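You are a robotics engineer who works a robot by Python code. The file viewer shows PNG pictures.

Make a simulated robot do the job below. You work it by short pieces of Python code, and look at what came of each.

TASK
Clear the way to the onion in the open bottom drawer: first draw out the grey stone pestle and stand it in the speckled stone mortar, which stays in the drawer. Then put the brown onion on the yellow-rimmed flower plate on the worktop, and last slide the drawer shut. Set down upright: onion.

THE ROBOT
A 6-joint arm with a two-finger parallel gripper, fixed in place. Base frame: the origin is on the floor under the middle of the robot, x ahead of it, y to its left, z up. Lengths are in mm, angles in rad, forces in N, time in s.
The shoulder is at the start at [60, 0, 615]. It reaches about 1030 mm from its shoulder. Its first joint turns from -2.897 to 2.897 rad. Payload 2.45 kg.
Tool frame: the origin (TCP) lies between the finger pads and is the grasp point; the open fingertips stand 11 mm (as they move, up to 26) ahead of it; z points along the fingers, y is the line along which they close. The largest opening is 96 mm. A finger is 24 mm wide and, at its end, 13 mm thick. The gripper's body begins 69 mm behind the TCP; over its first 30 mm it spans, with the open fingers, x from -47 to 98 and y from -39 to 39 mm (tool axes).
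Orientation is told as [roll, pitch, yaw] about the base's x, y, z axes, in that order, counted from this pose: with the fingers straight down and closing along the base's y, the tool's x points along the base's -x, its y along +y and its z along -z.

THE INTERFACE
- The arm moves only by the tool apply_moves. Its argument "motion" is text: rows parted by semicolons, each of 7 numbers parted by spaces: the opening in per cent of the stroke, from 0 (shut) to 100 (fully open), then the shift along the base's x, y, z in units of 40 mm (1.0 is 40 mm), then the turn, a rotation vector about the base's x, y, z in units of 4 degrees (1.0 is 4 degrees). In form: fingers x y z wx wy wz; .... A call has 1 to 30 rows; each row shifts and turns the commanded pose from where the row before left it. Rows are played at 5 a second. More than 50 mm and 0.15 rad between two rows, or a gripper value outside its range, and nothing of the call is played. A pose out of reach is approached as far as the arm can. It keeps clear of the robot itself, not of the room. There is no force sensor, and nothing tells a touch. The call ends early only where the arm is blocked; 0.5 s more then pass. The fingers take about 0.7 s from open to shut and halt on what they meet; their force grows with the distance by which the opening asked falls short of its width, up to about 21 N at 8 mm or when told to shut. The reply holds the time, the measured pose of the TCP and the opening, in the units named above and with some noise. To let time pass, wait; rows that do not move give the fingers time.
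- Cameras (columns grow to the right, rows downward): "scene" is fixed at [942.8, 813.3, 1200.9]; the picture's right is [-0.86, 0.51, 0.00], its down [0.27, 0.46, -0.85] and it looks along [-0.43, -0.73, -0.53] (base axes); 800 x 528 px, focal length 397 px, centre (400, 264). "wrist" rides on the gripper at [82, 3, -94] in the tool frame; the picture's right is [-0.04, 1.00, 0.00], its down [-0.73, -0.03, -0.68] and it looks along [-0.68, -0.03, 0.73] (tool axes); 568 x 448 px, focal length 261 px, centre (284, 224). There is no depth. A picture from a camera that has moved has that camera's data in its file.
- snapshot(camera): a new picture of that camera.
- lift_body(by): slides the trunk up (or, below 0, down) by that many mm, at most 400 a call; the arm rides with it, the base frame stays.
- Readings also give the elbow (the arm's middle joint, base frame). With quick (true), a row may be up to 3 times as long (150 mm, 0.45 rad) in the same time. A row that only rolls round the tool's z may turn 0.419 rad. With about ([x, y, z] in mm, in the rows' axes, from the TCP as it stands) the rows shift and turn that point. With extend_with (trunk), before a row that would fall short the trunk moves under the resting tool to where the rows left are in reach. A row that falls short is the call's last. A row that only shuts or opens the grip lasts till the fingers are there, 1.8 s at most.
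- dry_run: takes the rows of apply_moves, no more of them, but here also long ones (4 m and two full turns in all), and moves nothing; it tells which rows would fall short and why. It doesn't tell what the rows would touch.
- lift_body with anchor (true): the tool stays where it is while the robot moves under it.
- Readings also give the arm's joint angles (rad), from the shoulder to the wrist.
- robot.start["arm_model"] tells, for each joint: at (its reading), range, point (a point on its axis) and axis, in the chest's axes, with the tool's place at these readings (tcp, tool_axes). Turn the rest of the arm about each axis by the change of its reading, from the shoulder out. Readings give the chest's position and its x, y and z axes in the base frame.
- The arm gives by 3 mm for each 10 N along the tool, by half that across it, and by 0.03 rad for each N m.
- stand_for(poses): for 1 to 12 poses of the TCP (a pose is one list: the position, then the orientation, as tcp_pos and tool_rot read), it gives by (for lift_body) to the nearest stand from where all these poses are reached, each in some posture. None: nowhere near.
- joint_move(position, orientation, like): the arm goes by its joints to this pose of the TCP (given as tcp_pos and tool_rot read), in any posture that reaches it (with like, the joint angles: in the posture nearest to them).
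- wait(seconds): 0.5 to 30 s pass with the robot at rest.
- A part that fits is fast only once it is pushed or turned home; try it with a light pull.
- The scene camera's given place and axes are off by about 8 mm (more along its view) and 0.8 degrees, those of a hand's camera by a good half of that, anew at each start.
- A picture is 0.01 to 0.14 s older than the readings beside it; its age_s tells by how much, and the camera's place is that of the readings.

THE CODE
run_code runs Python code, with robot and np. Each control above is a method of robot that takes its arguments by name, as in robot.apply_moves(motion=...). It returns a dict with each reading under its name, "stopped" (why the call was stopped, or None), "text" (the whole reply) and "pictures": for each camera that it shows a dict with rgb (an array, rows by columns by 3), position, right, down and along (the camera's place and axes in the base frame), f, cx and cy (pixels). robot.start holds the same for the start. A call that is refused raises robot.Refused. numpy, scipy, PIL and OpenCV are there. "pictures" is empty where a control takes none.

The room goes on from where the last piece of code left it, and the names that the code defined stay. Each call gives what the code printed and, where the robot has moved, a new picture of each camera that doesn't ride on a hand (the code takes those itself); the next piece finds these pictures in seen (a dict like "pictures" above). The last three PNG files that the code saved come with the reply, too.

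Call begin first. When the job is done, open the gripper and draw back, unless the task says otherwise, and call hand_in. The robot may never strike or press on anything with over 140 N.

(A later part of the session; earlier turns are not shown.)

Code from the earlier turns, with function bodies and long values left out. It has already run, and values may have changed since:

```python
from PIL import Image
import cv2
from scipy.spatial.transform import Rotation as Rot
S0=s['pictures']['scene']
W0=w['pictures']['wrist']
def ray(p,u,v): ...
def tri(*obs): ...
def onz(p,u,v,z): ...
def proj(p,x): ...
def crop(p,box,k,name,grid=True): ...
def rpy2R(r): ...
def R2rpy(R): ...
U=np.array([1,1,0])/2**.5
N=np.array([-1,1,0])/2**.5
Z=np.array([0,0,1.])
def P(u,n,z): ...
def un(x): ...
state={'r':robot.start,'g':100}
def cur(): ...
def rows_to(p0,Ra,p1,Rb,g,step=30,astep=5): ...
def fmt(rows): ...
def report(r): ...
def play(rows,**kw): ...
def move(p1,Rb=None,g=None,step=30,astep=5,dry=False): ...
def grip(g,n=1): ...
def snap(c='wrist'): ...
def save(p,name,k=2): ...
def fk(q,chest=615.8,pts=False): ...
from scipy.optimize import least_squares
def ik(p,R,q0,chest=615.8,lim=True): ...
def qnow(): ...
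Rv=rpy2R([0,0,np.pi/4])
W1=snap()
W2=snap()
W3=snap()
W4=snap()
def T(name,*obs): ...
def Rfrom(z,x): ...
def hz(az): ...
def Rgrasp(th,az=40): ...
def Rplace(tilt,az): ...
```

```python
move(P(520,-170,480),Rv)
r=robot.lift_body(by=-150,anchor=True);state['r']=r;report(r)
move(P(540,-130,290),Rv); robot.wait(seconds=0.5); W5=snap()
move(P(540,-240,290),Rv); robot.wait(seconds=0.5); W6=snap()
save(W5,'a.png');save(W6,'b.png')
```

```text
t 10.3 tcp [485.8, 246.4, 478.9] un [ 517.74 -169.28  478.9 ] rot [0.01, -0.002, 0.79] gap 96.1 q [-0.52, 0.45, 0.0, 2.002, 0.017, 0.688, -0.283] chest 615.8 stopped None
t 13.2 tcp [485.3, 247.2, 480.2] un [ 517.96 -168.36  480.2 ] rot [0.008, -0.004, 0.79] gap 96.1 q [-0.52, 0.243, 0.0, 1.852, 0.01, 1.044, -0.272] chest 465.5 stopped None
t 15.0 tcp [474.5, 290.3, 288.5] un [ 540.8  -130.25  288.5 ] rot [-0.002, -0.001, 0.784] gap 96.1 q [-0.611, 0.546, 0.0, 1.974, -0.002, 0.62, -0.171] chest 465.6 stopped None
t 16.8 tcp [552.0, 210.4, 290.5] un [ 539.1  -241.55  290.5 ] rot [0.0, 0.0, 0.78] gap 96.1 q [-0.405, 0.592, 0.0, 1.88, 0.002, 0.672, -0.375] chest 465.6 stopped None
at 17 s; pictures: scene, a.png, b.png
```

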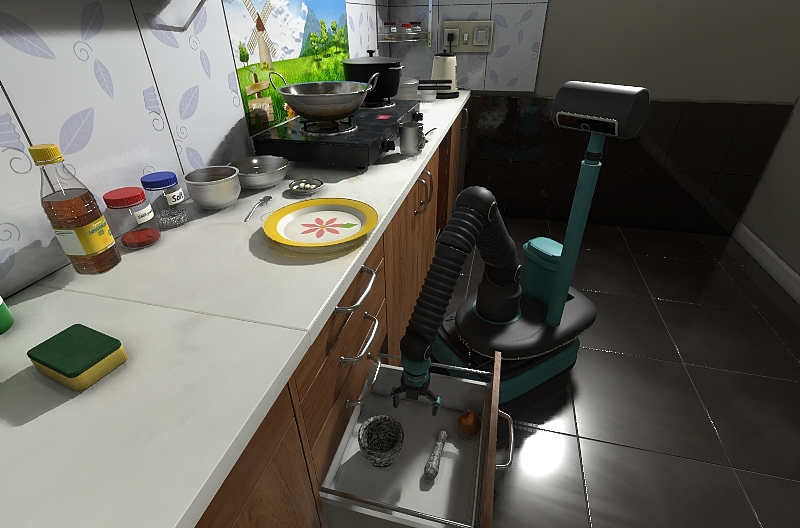

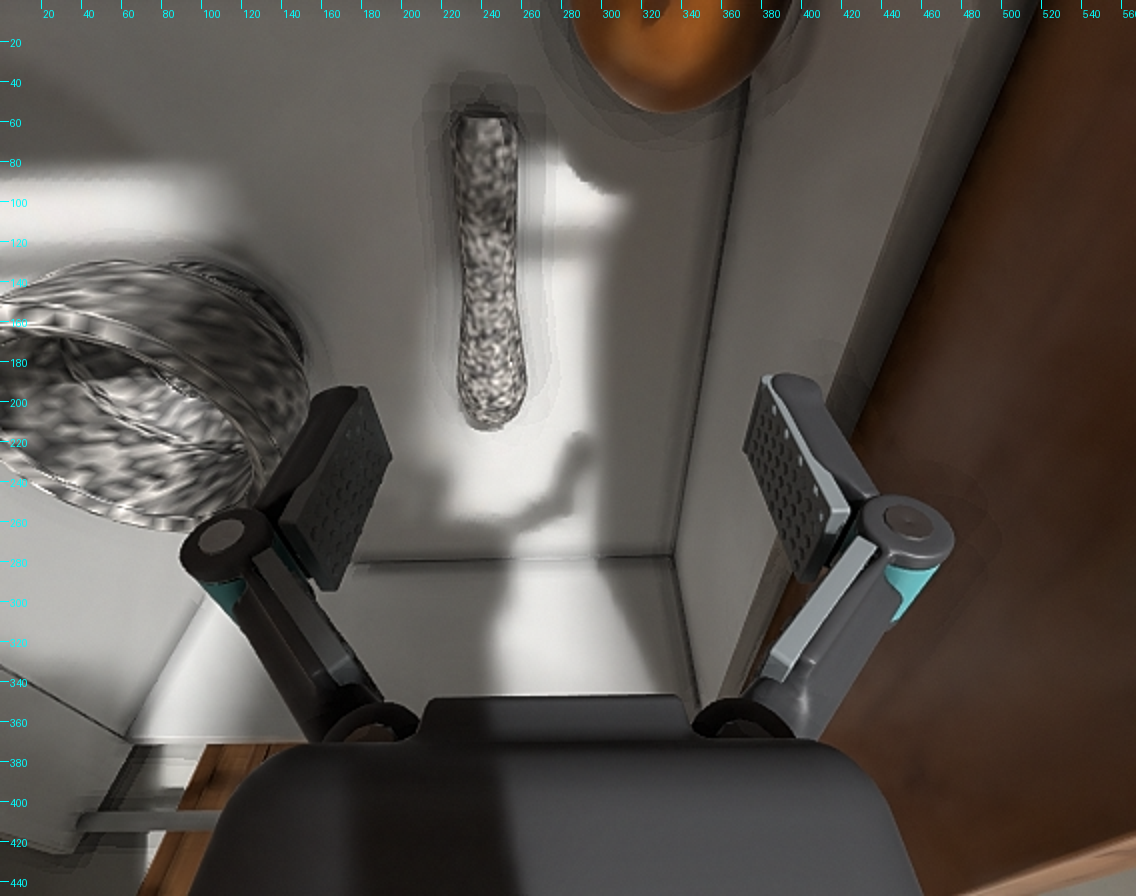

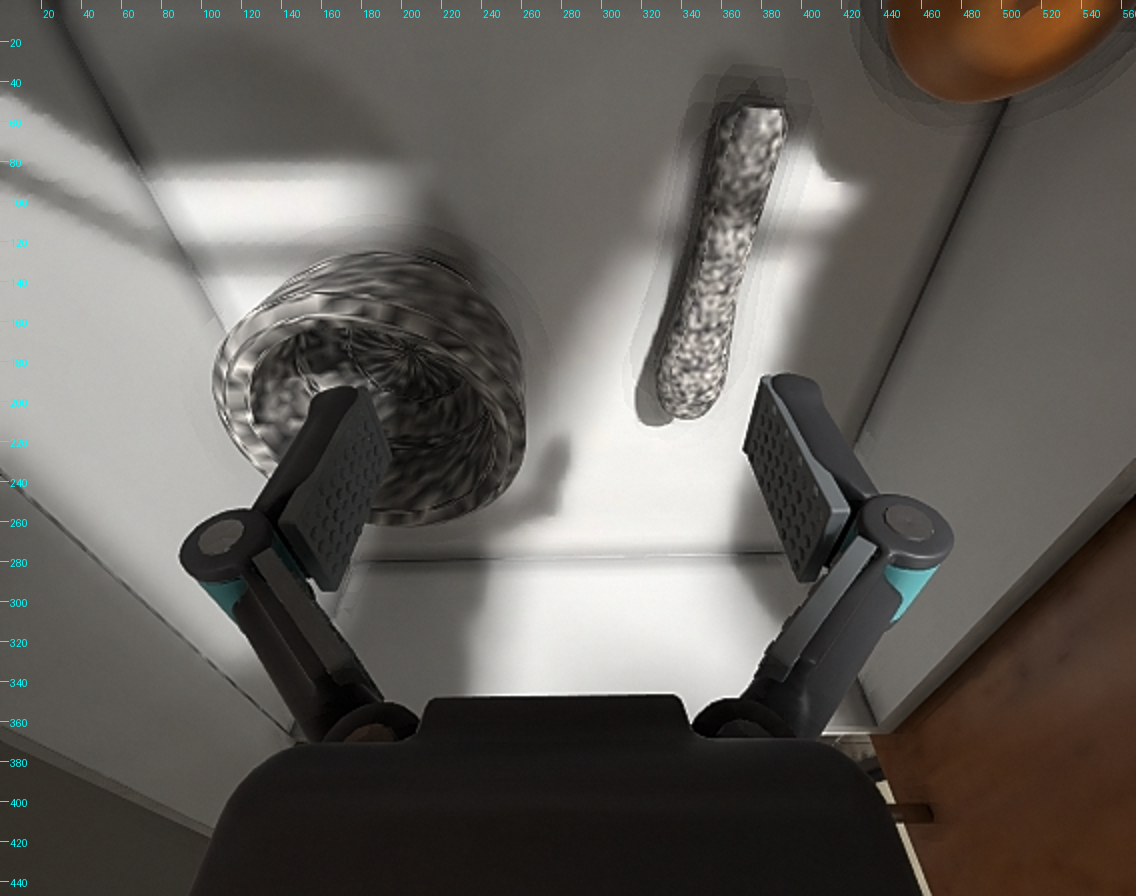

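```python
move(P(600,-235,330),rpy2R([0,0,np.radians(-40)])); robot.wait(seconds=0.5); W7=snap()
save(W7,'a.png')
def ortho(p,z,u0,u1,n0,n1,res=2):
    us=np.arange(u0,u1,1/res);ns=np.arange(n0,n1,1/res)
    NN,UU=np.meshgrid(ns,us)
    X=UU[...,None]*U+NN[...,None]*N+z*Z-p['position'];d=X@p['along']
    mx=p['cx']+p['f']*(X@p['right'])/d-.5;my=p['cy']+p['f']*(X@p['down'])/d-.5
    return cv2.remap(p['rgb'],mx.astype('f4'),my.astype('f4'),cv2.INTER_CUBIC)
def hp(im):
    g=cv2.cvtColor(im,cv2.COLOR_RGB2GRAY).astype('f4');return cv2.GaussianBlur(g,(0,0),1.5)-cv2.GaussianBlur(g,(0,0),8)
for (u0,u1) in ((515,545),(550,590),(610,645)):
  res=[]
  for z in range(120,175,2):
    nc=-164-(0.5*(u0+u1)-509)*0.09
    a=hp(ortho(W5,z,u0,u1,nc-8,nc+8));b=hp(ortho(W6,z,u0-5,u1+5,nc-8,nc+8))
    m=cv2.matchTemplate(b,a,cv2.TM_CCOEFF_NORMED)[:,0];res.append((round(float(m.max()),2),z,(m.argmax()-10)/2))
  print(u0,sorted(res)[::-1][:4])
T('thin top',(W5,485,118),(W6,765,108),(W3,628,230),(W4,447,237))
T('thin top56',(W5,485,118),(W6,765,108))
T('thick',(W5,490,429),(W6,688,419))
T('floor corner',(W5,674,555),(W3,707,488),(W4,583,490),(W2,629,421))
T('light corner',(W5,562,160),(W6,815,152),(W3,663,246),(W4,483,252))
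```

```text
t 21.1 tcp [590.1, 258.2, 331.0] un [ 599.84 -234.69  331.  ] rot [0.0, -0.003, -0.692] gap 96.1 q [-0.456, 0.63, 0.0, 1.669, -0.003, 0.841, 1.15] chest 465.6 stopped None
515 [(0.86, 154, np.float64(0.5)), (0.85, 152, np.float64(0.5)), (0.63, 156, np.float64(0.5)), (0.57, 150, np.float64(0.5))]
550 [(0.84, 156, np.float64(0.0)), (0.84, 154, np.float64(0.0)), (0.62, 158, np.float64(0.0)), (0.59, 152, np.float64(0.5))]
610 [(0.77, 164, np.float64(0.0)), (0.74, 162, np.float64(0.0)), (0.53, 166, np.float64(-0.5)), (0.44, 160, np.float64(0.0))]
thin top [ 503.2 -162.   140.7] [0.2, 2.1, 3.4, 1.5]
thin top56 [ 502.3 -161.3  145.3] [0.1, 0.1]
thick [ 644.9 -178.5  164. ] [1.2, 1.2]
floor corner [820.7 -57.2 129.1] [1.8, 1.2, 2.2, 2.1]
light corner [ 520.7 -133.9  133.6] [1.8, 1.3, 1.5, 1.9]
at 22 s; pictures: scene, a.png
```

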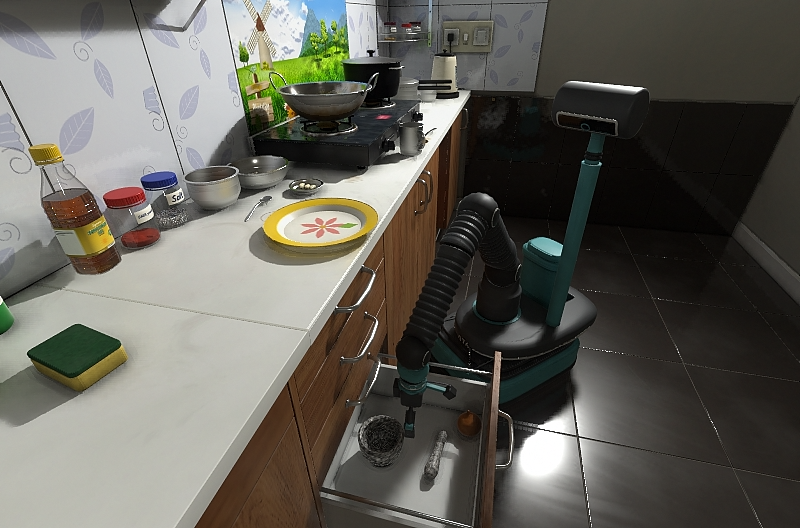

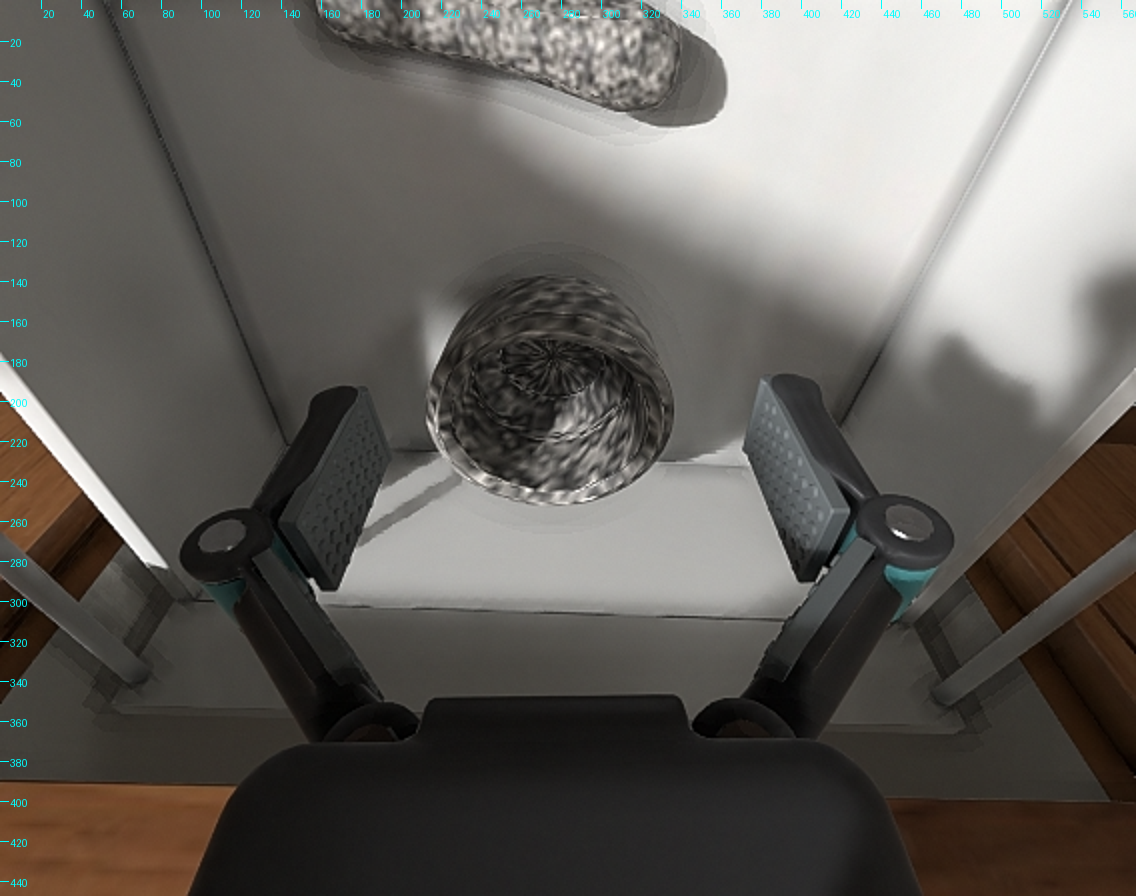

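```python
T('bowl bottom',(W6,411,357),(W7,550,355))
def circ(c,r,n=90): a=np.linspace(0,2*np.pi,n);return [P(c[0]+r*np.cos(t),c[1]+r*np.sin(t),c[2]) for t in a]
def fitcirc(obs,x0):
    def f(x):
        o=[]
        for p,pts in obs:
            for u,v in pts:
                y=un(onz(p,u/2,v/2,x[2]));o.append(np.hypot(y[0]-x[0],y[1]-x[1])-x[3])
        return o
    s=least_squares(f,x0);return s.x,np.abs(s.fun).max()
print('outer',fitcirc([(W7,[(427,410),(440,455),(490,491),(555,505),(620,490),(662,450),(674,410)]),(W6,[(213,380),(230,437),(270,476),(410,526),(470,513)]),(W5,[(0,466),(60,502),(130,525),(180,531)])],[604,-330,205,58]))
print('inner',fitcirc([(W7,[(446,410),(465,455),(555,490),(630,465),(655,410),(555,346),(490,360),(620,366)]),(W6,[(252,390),(275,345),(345,327),(430,352),(480,400),(497,450),(410,512)]),(W5,[(0,335),(60,334),(150,360),(230,420),(252,465),(130,511),(60,486)])],[604,-330,205,48]))
def overlay(p,curves,name,k=2,box=None):
    im=cv2.resize(p['rgb'],None,fx=k,fy=k,interpolation=cv2.INTER_CUBIC)
    for c in curves:
        q=np.array([proj(p,x)*k for x in c]).round().astype('i4');cv2.polylines(im,[q],False,(0,255,0),1)
    im=Image.fromarray(im)
    if box: im=im.crop([b*k for b in box])
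    im.save(name)
a=np.hstack([ortho(W5,143,480,680,-210,-130,4),ortho(W6,143,480,680,-210,-130,4),ortho(W3,143,480,680,-210,-130,4)]);Image.fromarray(a).save('a.png')
a=np.hstack([ortho(W,208,530,680,-400,-250,2.5) for W in (W5,W6,W7)]);Image.fromarray(a).save('b.png')
```

```text
bowl bottom [ 595.6 -318.9  165.8] [0.7, 0.7]
outer (array([ 596.67, -322.79,  221.18,   61.85]), np.float64(2.293617667478564))
inner (array([ 597.75, -323.53,  220.22,   50.61]), np.float64(5.050762748442182))
at 22 s; pictures: a.png, b.png
```

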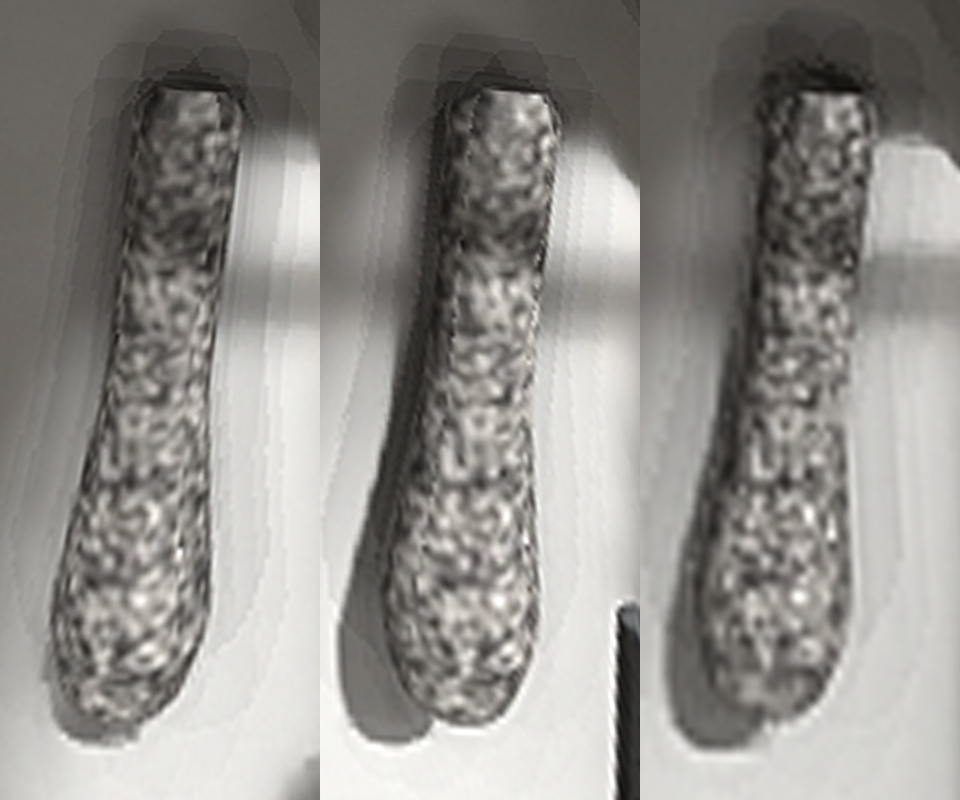

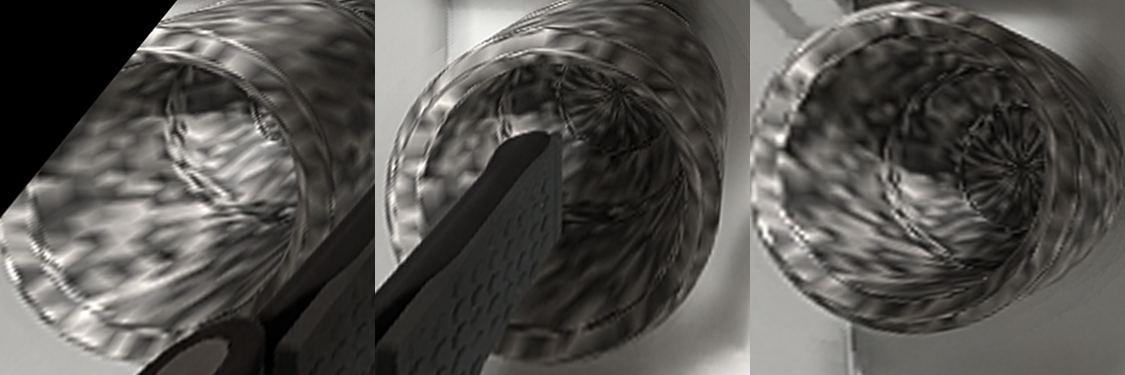

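```python
print('back wall',un(onz(W7,410/2,453/2,130)),un(onz(W7,700/2,463/2,130)))
print('near wall',un(onz(W7,130/2,60/2,130)),un(onz(W7,280/2,430/2,130)),'far',un(onz(W7,1040/2,60/2,130)),un(onz(W7,850/2,410/2,130)))
print('d3 lower edge',un(onz(W7,100/2,783/2,367)),un(onz(W7,1050/2,801/2,367)))
print('front wall',un(onz(W5,750/2,90/2,130)),un(onz(W5,674/2,555/2,130)))
BOX={'cab':([-500,-900,365],[1500,-370,790]),'cabL':([-500,-900,0],[360,-370,790]),'cabR':([865,-900,0],[1500,-370,790]),'top':([-500,-900,785],[1500,-331,820]),
 'h3':([520,-375,428],[700,-320,446]),'h2':([520,-375,568],[700,-320,586]),'h1':([520,-375,710],[700,-320,728]),
 'floor':([383,-450,100],[845,-40,130]),'near':([383,-450,100],[403,-40,310]),'far':([820,-450,100],[845,-40,310]),
 'fwall':([383,-58,100],[845,-24,264]),'front':([357,-44,100],[868,-24,365]),'back':([383,-450,100],[845,-425,320])}
MC=np.array([597.,-322]); ON=np.array([463.,-92,162])
def sd(pts,skip=()):
    q=np.c_[pts@U,pts@N,pts[:,2]];o={}
    for k,(a,b) in BOX.items():
        if k in skip: continue
        d=np.maximum(np.array(a)-q,q-np.array(b));o[k]=np.linalg.norm(np.maximum(d,0),axis=1)+np.minimum(d.max(1),0)
    if 'mortar' not in skip:
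        r=np.hypot(*(q[:,:2]-MC).T);d=np.c_[abs(r-56)-6,q[:,2]-221];o['mortar']=np.linalg.norm(np.maximum(d,0),axis=1)+np.minimum(d.max(1),0)
    if 'onion' not in skip: o['onion']=np.linalg.norm(q-ON,axis=1)-38
    return o
def boxpts(a,b,s=10): return np.array(np.meshgrid(*[np.linspace(x,y,max(2,int((y-x)/s)+1)) for x,y in zip(a,b)])).reshape(3,-1).T
def hand(gap):
    tip=26-15*(gap/96)**2
    return {'body':boxpts([-47,-39,-120],[47,39,-69]),'cam':boxpts([47,-20,-112],[98,22,-69]),
     'fing':np.vstack([boxpts([-12,gap/2,-25],[12,gap/2+14,tip],6),boxpts([-12,-gap/2-14,-25],[12,-gap/2,tip],6)]),
     'knuck':np.vstack([boxpts([-14,gap/2,-45],[14,gap/2+25,tip-38],6),boxpts([-14,-gap/2-25,-45],[14,-gap/2,tip-38],6)])}
def clear(p,R,q,gap,chest,extra=None,skip=()):
    res=[]
    _,_,J=fk(q,chest,True)
    parts={k:(v@R.T+p,0) for k,v in hand(gap).items()}
    parts['wrist']=(np.linspace(p-R[:,2]*150,J[4],8),46);parts['wj']=(J[4][None],55)
    parts['fore']=(np.linspace(J[4],J[2],30),55);parts['upper']=(np.linspace(J[1],J[2],20),62)
    if extra:
        for k,(v,r) in extra.items(): parts[k]=(v@R.T+p,r)
    for k,(v,r) in parts.items():
        for e,d in sd(v,skip).items(): res.append((round(float((d-r).min())),k,e))
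    return sorted(res)
def check(way,gap,extra=None,skip=(),q=None,chest=None,nsub=5):
    if q is None:q=qnow()
    if chest is None: chest=state['r']['chest position'][2]
    for (p0,Ra),(p1,Rb) in zip(way[:-1],way[1:]):
        worst={}
        for t in np.linspace(0,1,nsub+1)[1:]:
            p=p0+(p1-p0)*t;R=Rot.from_rotvec(t*Rot.from_matrix(Rb@Ra.T).as_rotvec()).as_matrix()@Ra
            q,e=ik(p,R,q,chest)
            if e>1: print('  ik err',e)
            for d,k,en in clear(p,R,q,gap,chest,extra,skip): worst[k,en]=min(d,worst.get((k,en),1e9))
        print(un(p1).round(),q,sorted([(d,*k) for k,d in worst.items()])[:5])
    return q
def RA(th,az):
    t=np.radians(th);h=hz(az);return Rfrom(np.cos(t)*h-np.sin(t)*Z,-np.sin(t)*h-np.cos(t)*Z)
Rg=RA(100,38.9); pc=P(556.6,-169.1,144.5); pg=pc-Rg[:,2]*15
ax_t=Rg.T@(hz(38.9)+Z*0.04);ax_t/=np.linalg.norm(ax_t)  # thin->thick in tool
head_t=np.array([0,0,15.])+ax_t*87
def pest(): return {'pestle':(np.array([head_t-ax_t*s for s in np.linspace(0,128,17)]),np.interp(np.linspace(0,128,17),[0,20,60,128],[18.5,17.5,13,13]))}
def pose_head(hc,lean,az):
    t=np.radians(lean);h=hz(az);a=-np.cos(t)*Z-np.sin(t)*h;y=np.cross(Z,h)
    A=np.c_[a,y,np.cross(a,y)];yt=np.array([0,1.,0]);yt-=ax_t*(yt@ax_t);yt/=np.linalg.norm(yt);B=np.c_[ax_t,yt,np.cross(ax_t,yt)]
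    R=A@B.T;return hc-R@head_t,R
q=check([cur(),(pg+Z*150,Rg),(pg,Rg)],55)
AZ=-15
way=[(pg,Rg),(pg+Z*150,Rg),(P(590,-215,340),RA(100,AZ+180-360+0)) ]
print(R2rpy(pose_head(P(597,-322,181),37,AZ)[1]),pose_head(P(597,-322,181),37,AZ)[1])
```

```text
back wall [ 489.7  -435.91  130.  ] [ 716.53 -434.72  130.  ]
near wall [ 400.06 -194.59  130.  ] [ 396.82 -417.26  130.  ] far [ 812.72 -172.13  130.  ] [ 812.3 -376.   130. ]
d3 lower edge [ 437.32 -380.3   367.  ] [ 802.92 -386.82  367.  ]
front wall [500.15 -54.78 130.  ] [817.3  -56.37 130.  ]
[ 559. -169.  309.] [-0.55  0.63  1.75 -0.03  0.93 -0.11] [(38, 'body', 'h3'), (41, 'fore', 'h2'), (41, 'wj', 'h2'), (50, 'wrist', 'h2'), (54, 'wrist', 'h3')]
[ 559. -169.  159.] [-0.55  0.9   1.74 -0.03  0.68 -0.1 ] [(6, 'fing', 'floor'), (39, 'knuck', 'mortar'), (44, 'knuck', 'floor'), (47, 'body', 'mortar'), (51, 'fing', 'mortar')]
[3.14 0.71 2.88] [[ 0.73  0.26 -0.63]
 [-0.2   0.97  0.17]
 [ 0.65  0.    0.76]]
at 22 s; pictures: none, as the robot has not moved
```

```python
BOX['back']=([383,-450,100],[845,-432,320]);BOX['far']=([812,-450,100],[845,-40,310])
def pose_head(hc,lean,az):
    t=np.radians(lean);h=hz(az);a=-np.cos(t)*Z-np.sin(t)*h;y=-np.cross(Z,h)
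    A=np.c_[a,y,np.cross(a,y)];yt=np.array([0,1.,0]);yt-=ax_t*(yt@ax_t);yt/=np.linalg.norm(yt);B=np.c_[ax_t,yt,np.cross(ax_t,yt)]
    R=A@B.T;return hc-R@head_t,R
AZ=-15
def mkway():
    return [(P(575,-185,340),Rg),(P(590,-200,380),RA(110,100)),(P(590,-240,385),pose_head(P(0,0,0),45,AZ-10)[1]),pose_head(P(592,-270,262),15,AZ),pose_head(P(594,-315,255),12,AZ),pose_head(P(597,-320,205),18,AZ),pose_head(P(597,-322,183),30,AZ),pose_head(P(597,-322,181),37,AZ)]
way=[(pg,Rg),(pg+Z*120,Rg)]+mkway()
q2=check(way,26,extra=pest(),q=q)
pf,Rf=way[-1]
check([(pf,Rf),(pf-Rf[:,2]*60,Rf),(pf-Rf[:,2]*100+Z*80,Rf)],55,q=q2)
```

```text
[ 559. -169.  279.] [-0.55  0.68  1.76 -0.03  0.88 -0.11] [(23, 'pestle', 'floor'), (27, 'fing', 'floor'), (39, 'pestle', 'onion'), (52, 'body', 'mortar'), (53, 'knuck', 'mortar')]
[ 575. -185.  340.] [-0.53  0.62  1.67 -0.03  1.02 -0.13] [(76, 'fore', 'h2'), (76, 'wj', 'h2'), (77, 'fing', 'mortar'), (85, 'pestle', 'mortar'), (85, 'wrist', 'h2')]
[ 590. -200.  380.] [-0.63  0.6   1.62 -0.35  1.11 -0.93] [(62, 'cam', 'h3'), (71, 'pestle', 'front'), (80, 'body', 'h3'), (81, 'cam', 'h2'), (85, 'fore', 'h2')]
[ 590. -240.  385.] [-0.74  0.52  2.05 -1.54  0.89 -0.7 ] [(33, 'pestle', 'h3'), (65, 'fing', 'h3'), (69, 'cam', 'h3'), (74, 'knuck', 'h3'), (76, 'pestle', 'front')]
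[ 596. -277.  347.] [-0.69  0.81  2.13 -2.17  1.41 -0.17] [(-16, 'fore', 'front'), (-16, 'wj', 'front'), (-7, 'wrist', 'front'), (22, 'pestle', 'mortar'), (30, 'pestle', 'h3')]
[ 596. -318.  340.] [-0.6   0.85  2.1  -2.27  1.46 -0.14] [(-6, 'fore', 'front'), (-6, 'wj', 'front'), (3, 'wrist', 'front'), (19, 'pestle', 'cab'), (22, 'fing', 'cab')]
[ 603. -330.  289.] [-0.57  0.93  2.05 -2.29  1.36 -0.13] [(13, 'pestle', 'cab'), (27, 'fore', 'front'), (27, 'pestle', 'mortar'), (28, 'body', 'mortar'), (28, 'fing', 'cab')]
[ 612. -347.  263.] [-0.53  0.9   2.01 -2.28  1.1  -0.19] [(11, 'pestle', 'mortar'), (18, 'body', 'mortar'), (23, 'fing', 'mortar'), (33, 'pestle', 'cab'), (34, 'knuck', 'mortar')]
[ 616. -356.  257.] [-0.5   0.87  1.98 -2.25  0.94 -0.25] [(3, 'pestle', 'mortar'), (14, 'fing', 'mortar'), (19, 'body', 'mortar'), (22, 'cam', 'cab'), (29, 'knuck', 'mortar')]
[ 589. -308.  282.] [-0.58  0.77  2.11 -2.18  0.98 -0.23] [(21, 'fing', 'mortar'), (27, 'body', 'mortar'), (32, 'cam', 'cab'), (34, 'cam', 'h3'), (35, 'fore', 'front')]
[ 571. -277.  379.] [-0.65  0.52  2.21 -2.02  0.92 -0.41] [(27, 'cam', 'h3'), (34, 'fore', 'front'), (34, 'wj', 'front'), (39, 'knuck', 'h3'), (43, 'fing', 'h3')]
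at 22 s; pictures: none, as the robot has not moved
```

```python
def setgrasp(th):
    global Rg,pg,ax_t,head_t
    Rg=RA(th,38.9); pg=pc-Rg[:,2]*15
    ax_t=Rg.T@(hz(38.9)+Z*0.04);ax_t/=np.linalg.norm(ax_t);head_t=np.array([0,0,15.])+ax_t*87
C=P(597,-322,0)
for th in (90,96):
  setgrasp(th)
  for AZ in (-12,-5,2):
    for L in (18,26):
        h=hz(AZ);out=[];q=q2
        for hc,l in [(C-h*75+Z*275,L+14),(C-h*45+Z*256,L+5),(C-h*15+Z*248,L),(C-h*5+Z*215,L+2),(C+Z*181,37)]:
            p,R=pose_head(hc,l,AZ);q,e=ik(p,R,q,465.6)
            c=[x for x in clear(p,R,q,26,465.6,pest()) if not(x[1]=='pestle' and x[2]=='mortar')];out.append(c[0])
        print(th,AZ,L,out,q)
```

```text
90 -12 18 [(32, 'pestle', 'h3'), (31, 'pestle', 'cab'), (14, 'pestle', 'cab'), (14, 'cam', 'h3'), (3, 'cam', 'cab')] [-0.46  0.8   1.97 -2.22  0.7  -0.36]
90 -12 26 [(20, 'cam', 'h3'), (13, 'cam', 'h3'), (1, 'pestle', 'cab'), (2, 'cam', 'h3'), (3, 'cam', 'cab')] [-0.46  0.8   1.97 -2.22  0.7  -0.36]
90 -5 18 [(32, 'pestle', 'h3'), (28, 'cam', 'h3'), (16, 'cam', 'h3'), (13, 'cam', 'h3'), (4, 'cam', 'cab')] [-0.43  0.79  2.   -2.43  0.67 -0.28]
90 -5 26 [(16, 'body', 'h3'), (8, 'cam', 'h3'), (-2, 'cam', 'h3'), (2, 'cam', 'h3'), (4, 'cam', 'cab')] [-0.43  0.79  2.   -2.43  0.67 -0.28]
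90 2 18 [(24, 'body', 'h3'), (22, 'cam', 'h3'), (11, 'cam', 'h3'), (11, 'cam', 'h3'), (5, 'cam', 'cab')] [-0.4   0.78  2.02 -2.64  0.66 -0.2 ]
90 2 26 [(8, 'body', 'h3'), (4, 'cam', 'h3'), (-5, 'cam', 'h3'), (0, 'cam', 'h3'), (5, 'cam', 'cab')] [-0.4   0.78  2.02 -2.64  0.66 -0.2 ]
96 -12 18 [(32, 'pestle', 'h3'), (28, 'fore', 'front'), (14, 'pestle', 'cab'), (21, 'pestle', 'cab'), (14, 'cam', 'cab')] [-0.48  0.83  1.99 -2.3   0.84 -0.27]
96 -12 26 [(27, 'cam', 'h3'), (17, 'pestle', 'cab'), (1, 'pestle', 'cab'), (12, 'cam', 'h3'), (14, 'cam', 'cab')] [-0.48  0.83  1.99 -2.3   0.84 -0.27]
96 -5 18 [(32, 'pestle', 'h3'), (31, 'pestle', 'cab'), (16, 'pestle', 'cab'), (15, 'fore', 'near'), (14, 'cam', 'cab')] [-0.45  0.82  2.02 -2.49  0.82 -0.2 ]
96 -5 26 [(23, 'body', 'h3'), (16, 'cam', 'h3'), (4, 'pestle', 'cab'), (11, 'cam', 'h3'), (14, 'cam', 'cab')] [-0.45  0.82  2.02 -2.49  0.82 -0.2 ]
96 2 18 [(32, 'body', 'h3'), (29, 'cam', 'h3'), (14, 'fore', 'near'), (0, 'fore', 'near'), (14, 'cam', 'cab')] [-0.41  0.81  2.05 -2.68  0.81 -0.14]
96 2 26 [(15, 'body', 'h3'), (12, 'cam', 'h3'), (0, 'cam', 'h3'), (9, 'cam', 'h3'), (14, 'cam', 'cab')] [-0.41  0.81  2.05 -2.68  0.81 -0.14]
at 22 s; pictures: none, as the robot has not moved
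```

```python
setgrasp(98);AZ=-12
move(pg+Z*150,Rg,g=60)
move(pg+Z*45,Rg,step=20); W8=snap()
pl=[P(502,-163.3,143),P(661,-180.6,149)]
overlay(W8,[pl,[pg,pc]],'a.png')
print(pg,cur()[0])
```

```text
t 25.3 tcp [516.2, 276.5, 306.3] un [ 560.52 -169.49  306.3 ] rot [-0.001, 0.136, 0.678] gap 57.9 q [-0.552, 0.616, 0.0, 1.78, -0.024, 0.881, -0.11] chest 465.6 stopped None
t 26.8 tcp [513.9, 274.4, 203.2] un [ 557.41 -169.35  203.2 ] rot [-0.001, 0.144, 0.677] gap 57.9 q [-0.553, 0.794, 0.0, 1.792, -0.03, 0.696, -0.101] chest 465.6 stopped None
[514.77 275.31 159.35] [513.9 274.4 203.2]
at 27 s; pictures: scene, a.png
```

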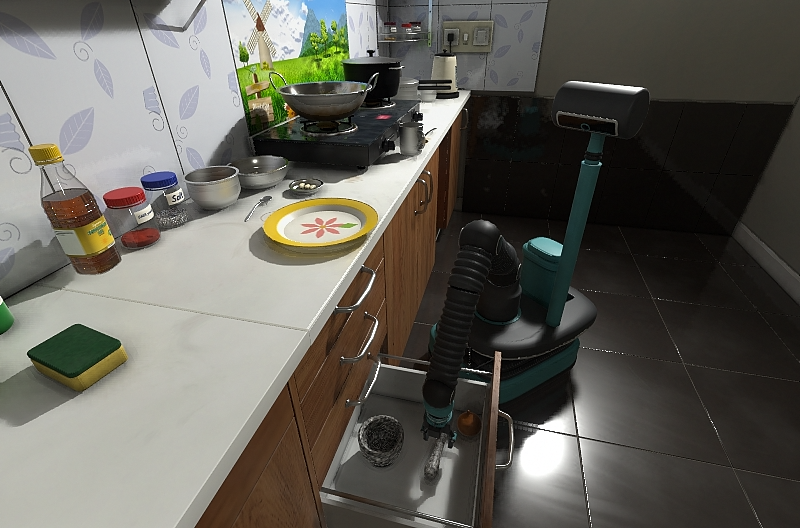

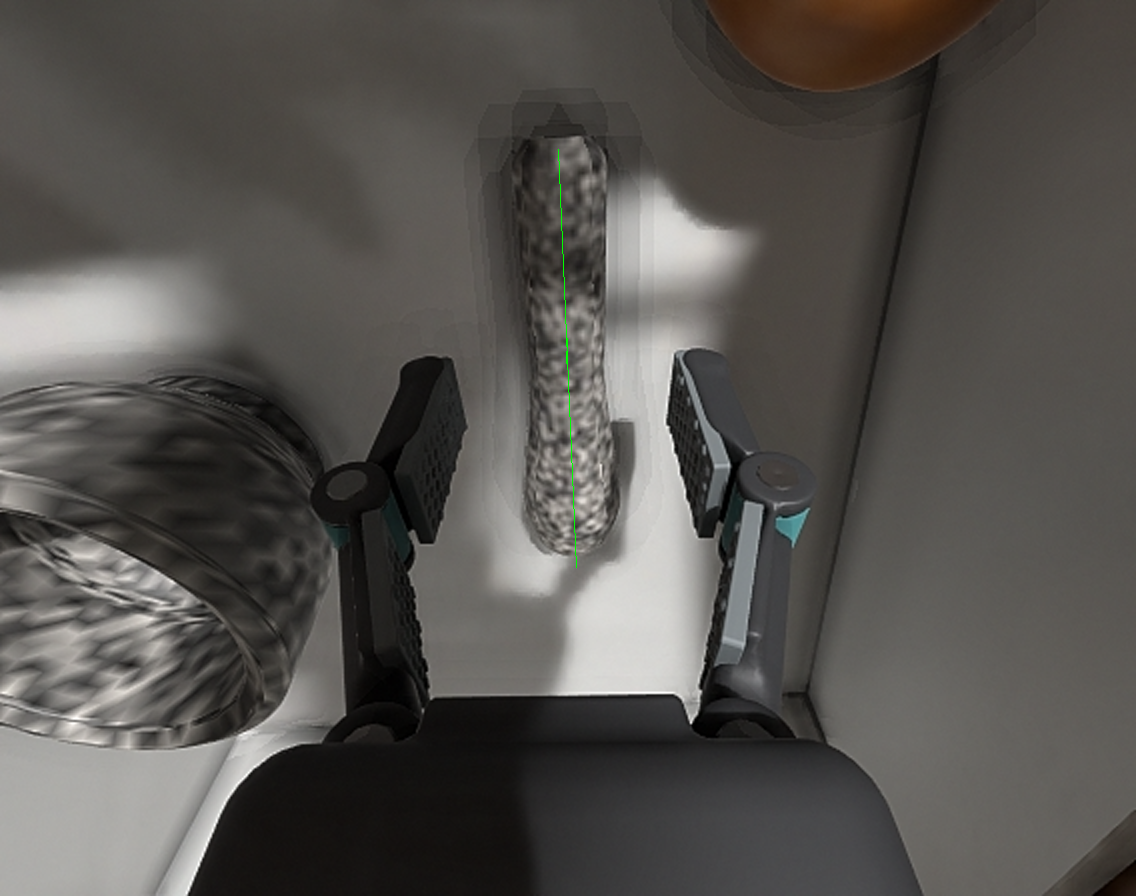

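```python
print(un(onz(W8,559/2,137/2,148)),un(onz(W8,572/2,555/2,152)))
pc=P(550,-168.4,144.5);setgrasp(98)
move(pg+Z*12,Rg,step=15)
move(pg,Rg,step=6)
W9=snap()
grip(30);grip(0);robot.wait(seconds=0.5)
W10=snap();save(W9,'a.png');save(W10,'b.png')
```

```text
[ 498.99 -162.42  148.  ] [ 650.35 -180.78  152.  ]
t 27.9 tcp [509.6, 271.3, 171.8] un [ 552.18 -168.5   171.8 ] rot [-0.001, 0.142, 0.677] gap 57.9 q [-0.552, 0.846, 0.0, 1.798, -0.031, 0.637, -0.099] chest 465.6 stopped None
t 29.1 tcp [510.4, 272.2, 161.9] un [ 553.38 -168.43  161.9 ] rot [-0.001, 0.142, 0.677] gap 57.9 q [-0.55, 0.871, 0.0, 1.791, -0.033, 0.621, -0.099] chest 465.6 stopped None
t 29.9 tcp [510.3, 272.3, 162.0] un [ 553.38 -168.29  162.  ] rot [0.003, 0.133, 0.679] gap 29.0 q [-0.548, 0.867, 0.0, 1.796, -0.026, 0.611, -0.106] chest 465.6 stopped None
t 30.6 tcp [510.2, 272.4, 161.7] un [ 553.38 -168.15  161.7 ] rot [0.002, 0.134, 0.677] gap 26.8 q [-0.548, 0.869, 0.0, 1.796, -0.026, 0.611, -0.106] chest 465.6 stopped None
at 31 s; pictures: scene, a.png, b.png
```

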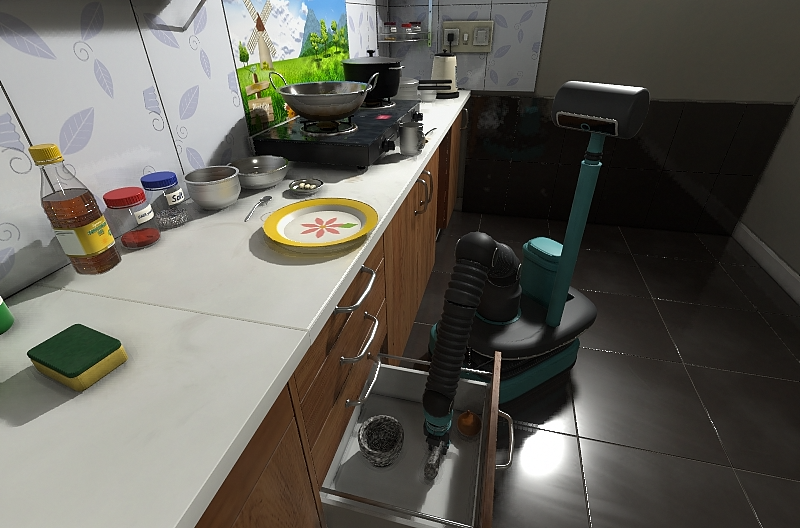

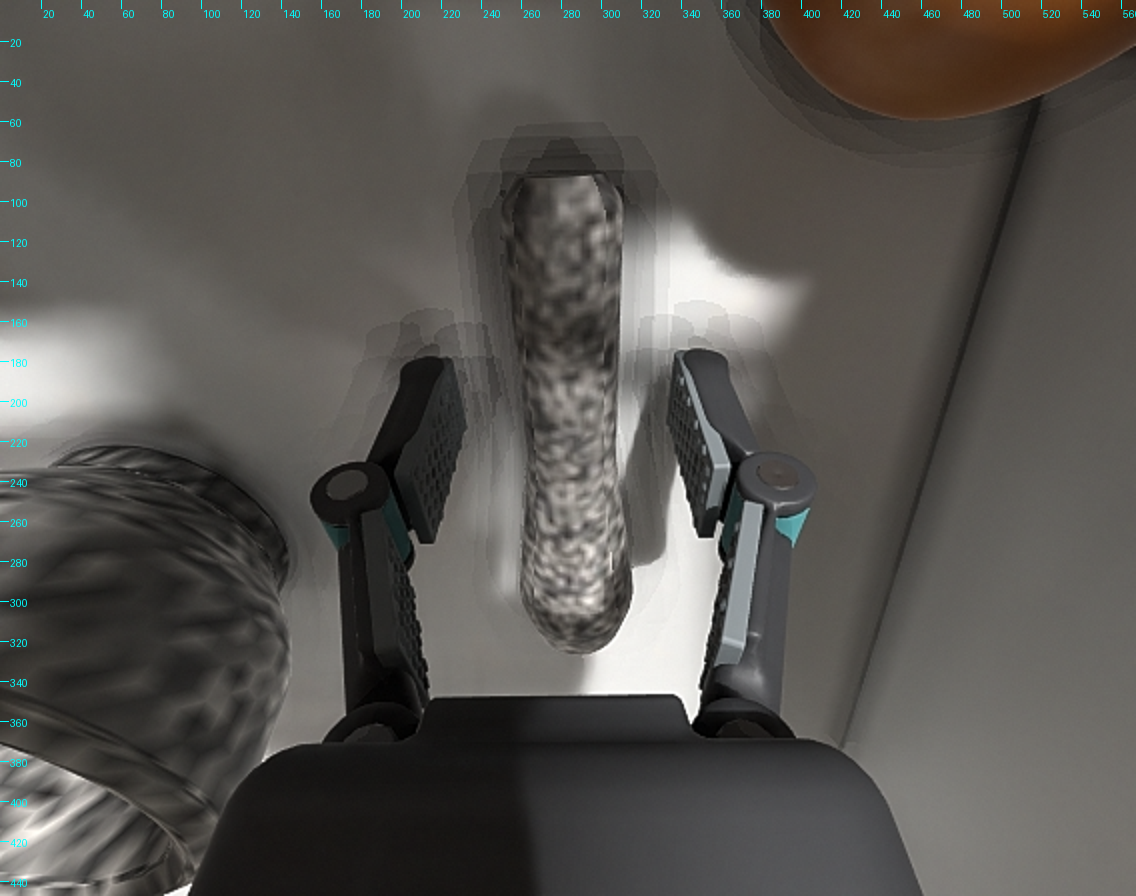

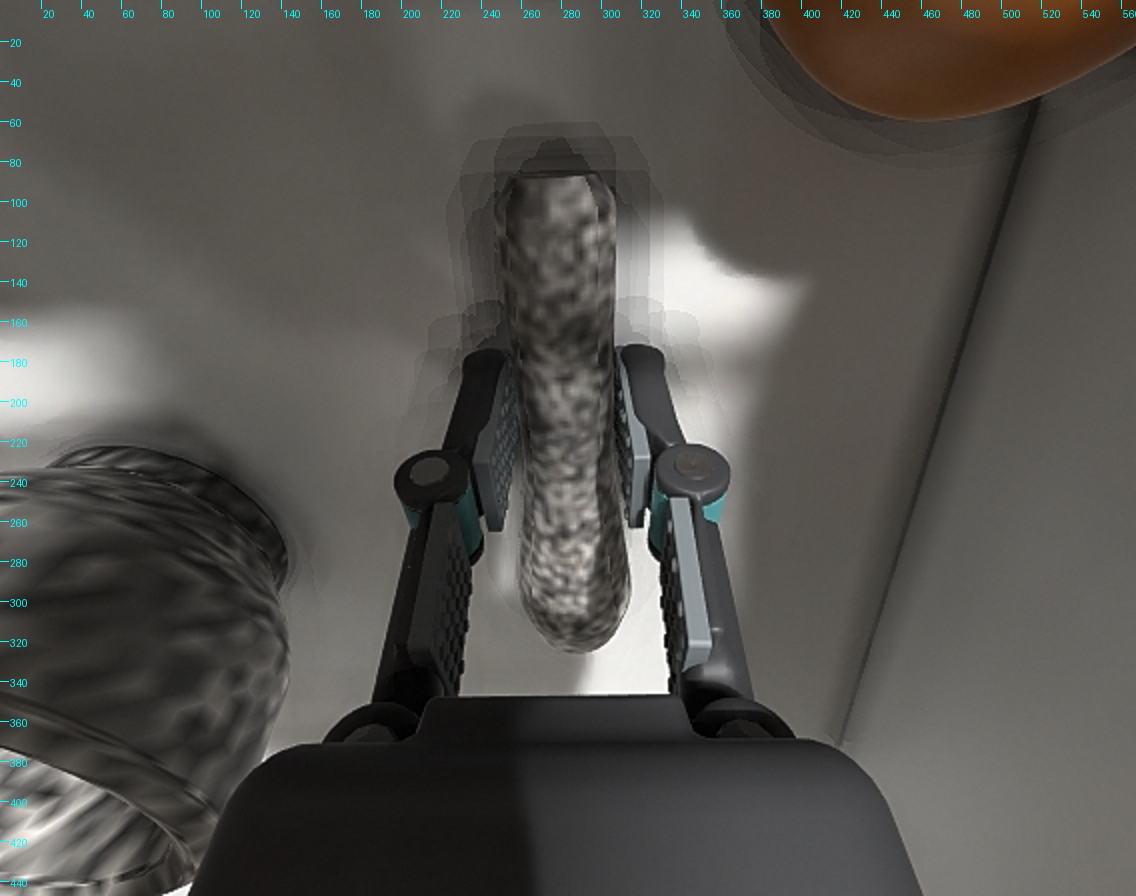

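```python
pG,RG=cur()
move(pG+Z*30,RG,step=8);robot.wait(seconds=1);W11=snap();save(W11,'a.png')
```

```text
t 32.4 tcp [511.9, 270.9, 191.4] un [ 553.52 -170.41  191.4 ] rot [0.004, 0.135, 0.68] gap 26.8 q [-0.546, 0.808, 0.0, 1.808, -0.024, 0.658, -0.112] chest 465.6 stopped None
at 33 s; pictures: scene, a.png
```

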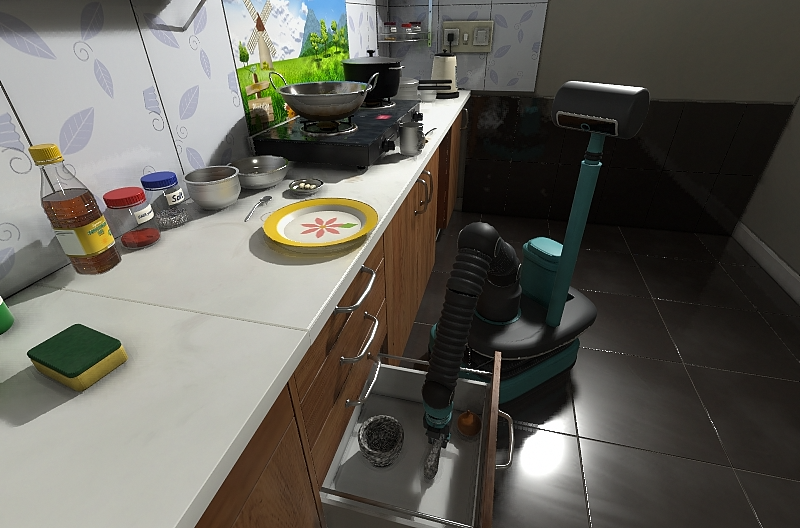

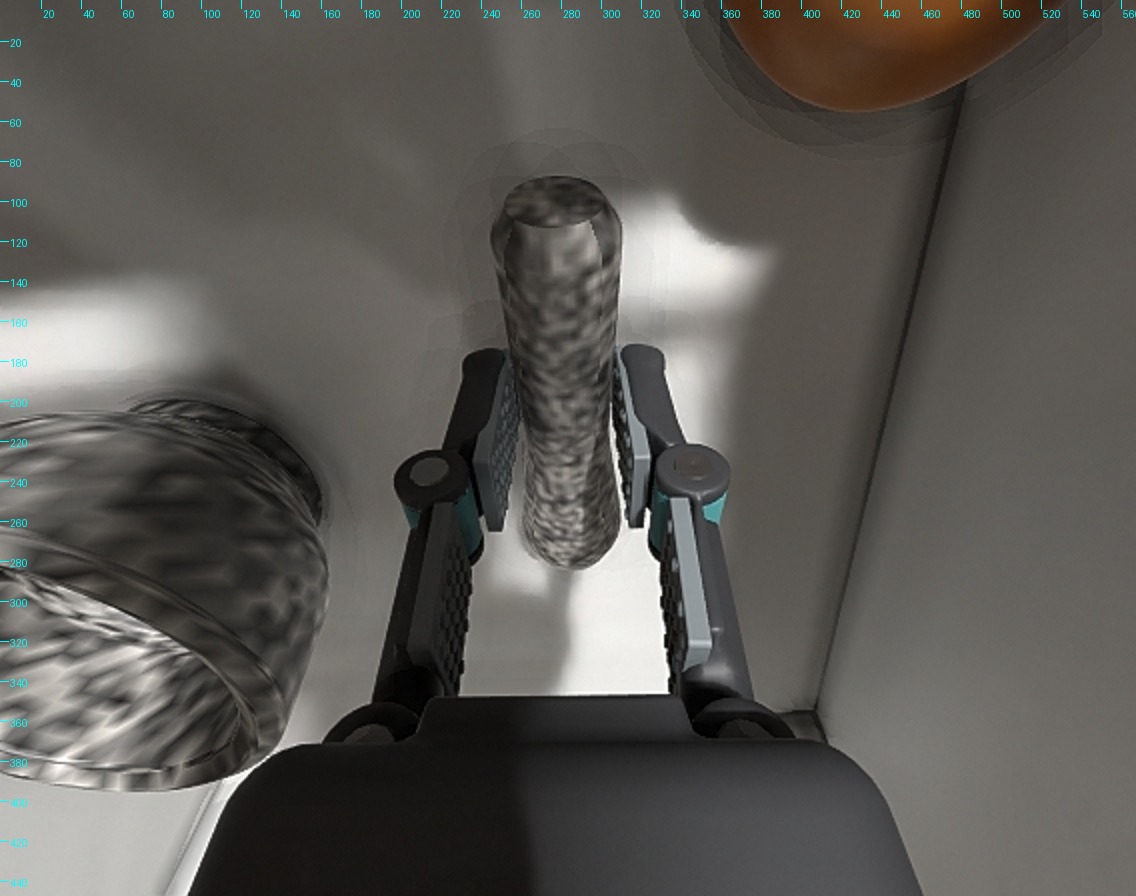

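```python
hp_=hz(38.9)
move(pG+Z*50+hp_*14,RG,step=5);Wa=snap()
move(pG+Z*68+hp_*30,RG,step=5);Wb=snap()
move(pG+Z*95+hp_*40,RG,step=5);robot.wait(seconds=1);Wc=snap()
Image.fromarray(np.hstack([cv2.resize(W['rgb'][60:380,170:400],None,fx=2,fy=2,interpolation=cv2.INTER_CUBIC) for W in (Wa,Wb,Wc)])).save('a.png')
Sx=snap('scene');crop(Sx,(350,360,510,500),6,'b.png')
```

```text
t 34.7 tcp [519.4, 281.9, 211.5] un [ 566.6  -167.94  211.5 ] rot [0.001, 0.133, 0.678] gap 26.8 q [-0.557, 0.789, 0.0, 1.766, -0.023, 0.721, -0.103] chest 465.6 stopped None
t 36.1 tcp [533.6, 292.4, 230.3] un [ 584.07 -170.55  230.3 ] rot [0.001, 0.133, 0.678] gap 26.8 q [-0.559, 0.784, 0.0, 1.71, -0.019, 0.782, -0.103] chest 465.6 stopped None
t 37.7 tcp [541.3, 296.8, 256.3] un [ 592.63 -172.89  256.3 ] rot [0.001, 0.133, 0.678] gap 26.8 q [-0.557, 0.754, 0.0, 1.679, -0.019, 0.843, -0.106] chest 465.6 stopped None
at 39 s; pictures: scene, a.png, b.png
```

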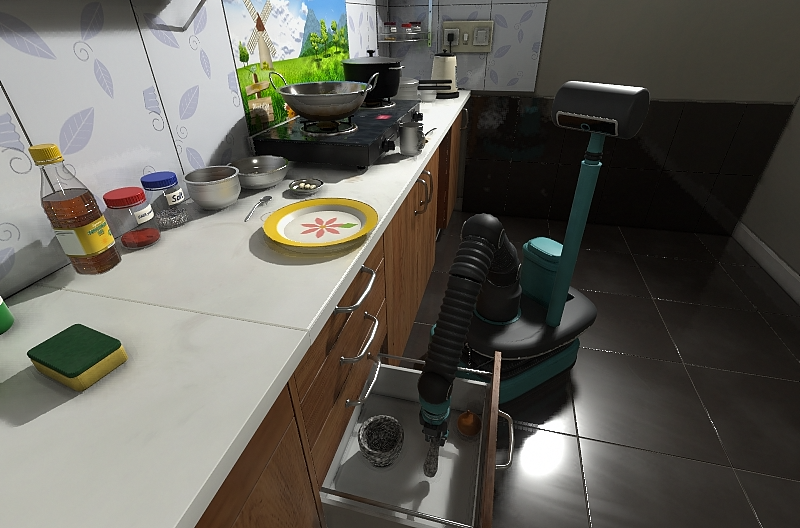

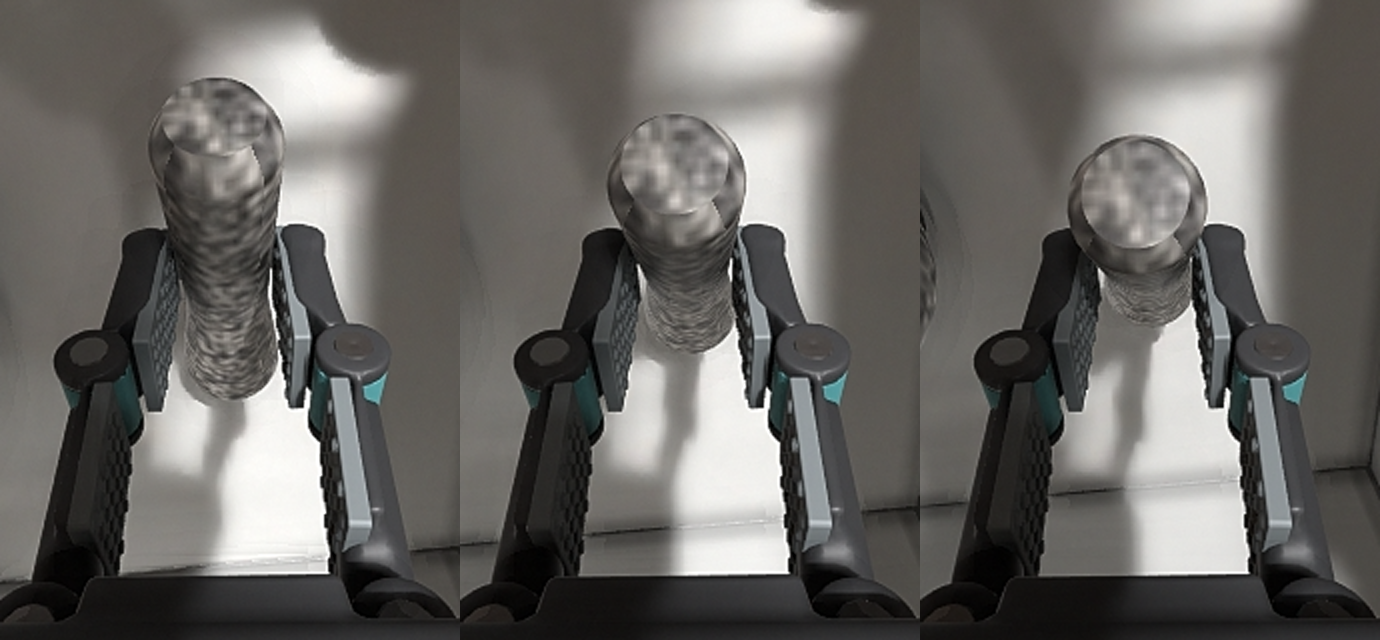

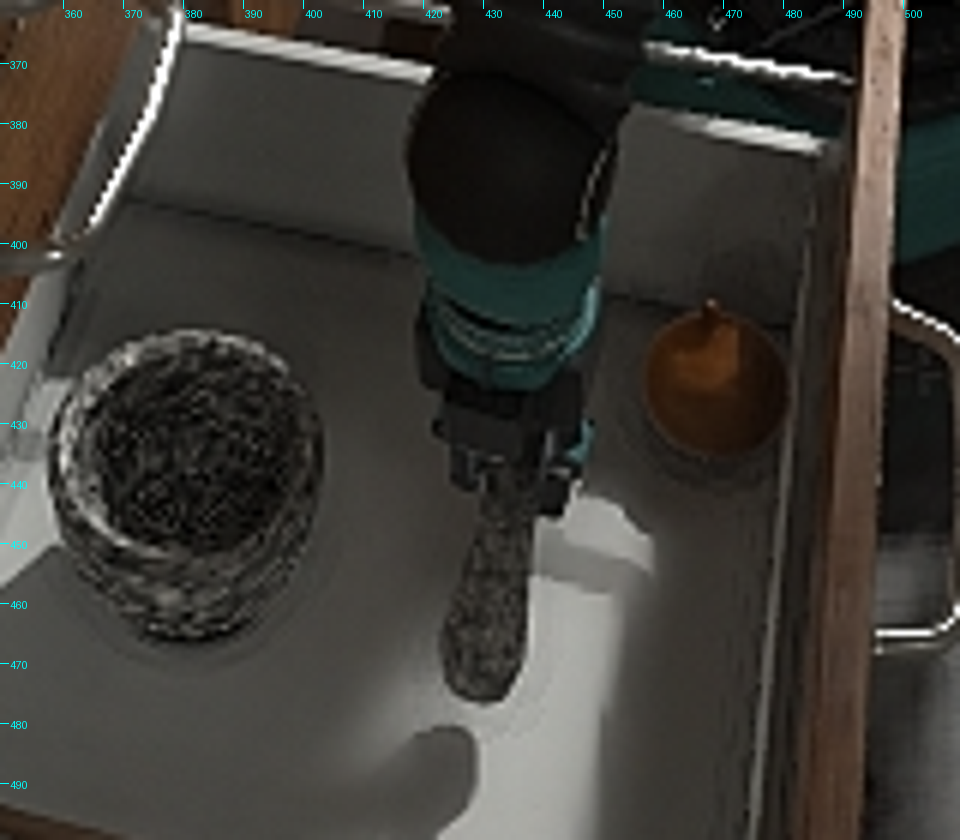

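```python
def rayT(p,u,v):
    o,d=ray(p,u,v);t,R=p['tcp'];return R.T@(o-t),R.T@d
def inhand(p,head_uv,thin_uv,piv=(0,17)):
    o,d1=rayT(p,*head_uv);_,d2=rayT(p,*thin_uv)
    def f(x):
        a=o+d1*x[0];b=o+d2*x[1];L=np.linalg.norm(a-b);c=a+(b-a)*82/L
        return [L-132,(c[0]-piv[0])*.5,(c[2]-piv[1])*.5]
    s=least_squares(f,[200,90]);a=o+d1*s.x[0];b=o+d2*s.x[1];return a,b,s.fun,s.x
a,b,e,x=inhand(Wc,(284,200.5),(277.5,156.5));print(a,b,e,x,'beta',np.degrees(np.arctan2(b[0]-a[0],a[2]-b[2])))
def setbeta(be):
    global ax_t,head_t
    t=np.radians(be);ax_t=np.array([-np.sin(t),0,np.cos(t)]);head_t=np.array([0,0,17.])+ax_t*82
def RB(t,az): return RA(90-t,az)
AZ=-30;h=hz(AZ)
setbeta(46)
qq=check([cur(),(P(580,-180,360),RG),(P(570,-190,360),RB(-8,AZ))],27,extra=pest())
setbeta(5)
def ph(hc,t): R=RB(t,AZ);return hc-R@head_t,R
check([(P(570,-190,360),RB(-8,AZ)),(P(570,-200,360),RB(33,AZ)),ph(C+Z*255,27),ph(C+Z*182,27),ph(C+Z*182,33)],27,extra=pest(),q=qq)
```

```text
[-50.62  -2.36  79.97] [ 40.83  -0.94 -15.63] [0.3  3.03 1.86] [219.04  88.75] beta 43.727283441174265
[ 580. -180.  360.] [-0.54  0.58  1.68 -0.02  1.02 -0.12] [(47, 'pestle', 'floor'), (65, 'fing', 'mortar'), (65, 'pestle', 'mortar'), (81, 'fore', 'h2'), (81, 'knuck', 'mortar')]
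[ 570. -190.  360.] [-0.47  0.54  1.75  0.14  0.94  0.9 ] [(44, 'pestle', 'mortar'), (45, 'fore', 'h2'), (45, 'wj', 'h2'), (54, 'wrist', 'h2'), (61, 'body', 'h3')]
[ 570. -200.  360.] [-0.7   0.47  1.99 -0.92  0.7   1.96] [(29, 'cam', 'front'), (37, 'pestle', 'mortar'), (73, 'body', 'h3'), (74, 'fore', 'h2'), (74, 'wj', 'h2')]
[ 584. -273.  340.] [-0.53  0.55  1.88 -0.76  0.61  1.67] [(28, 'body', 'h3'), (32, 'pestle', 'mortar'), (41, 'cam', 'front'), (62, 'knuck', 'h3'), (70, 'wrist', 'h3')]
[ 584. -273.  267.] [-0.53  0.67  1.9  -0.93  0.51  1.87] [(9, 'pestle', 'mortar'), (18, 'fing', 'mortar'), (33, 'body', 'h3'), (34, 'pestle', 'floor'), (52, 'knuck', 'mortar')]
[ 582. -264.  261.] [-0.58  0.69  1.94 -1.18  0.55  2.15] [(3, 'pestle', 'mortar'), (13, 'fing', 'mortar'), (33, 'pestle', 'floor'), (47, 'knuck', 'mortar'), (64, 'body', 'h3')]
at 39 s; pictures: none, as the robot has not moved
```

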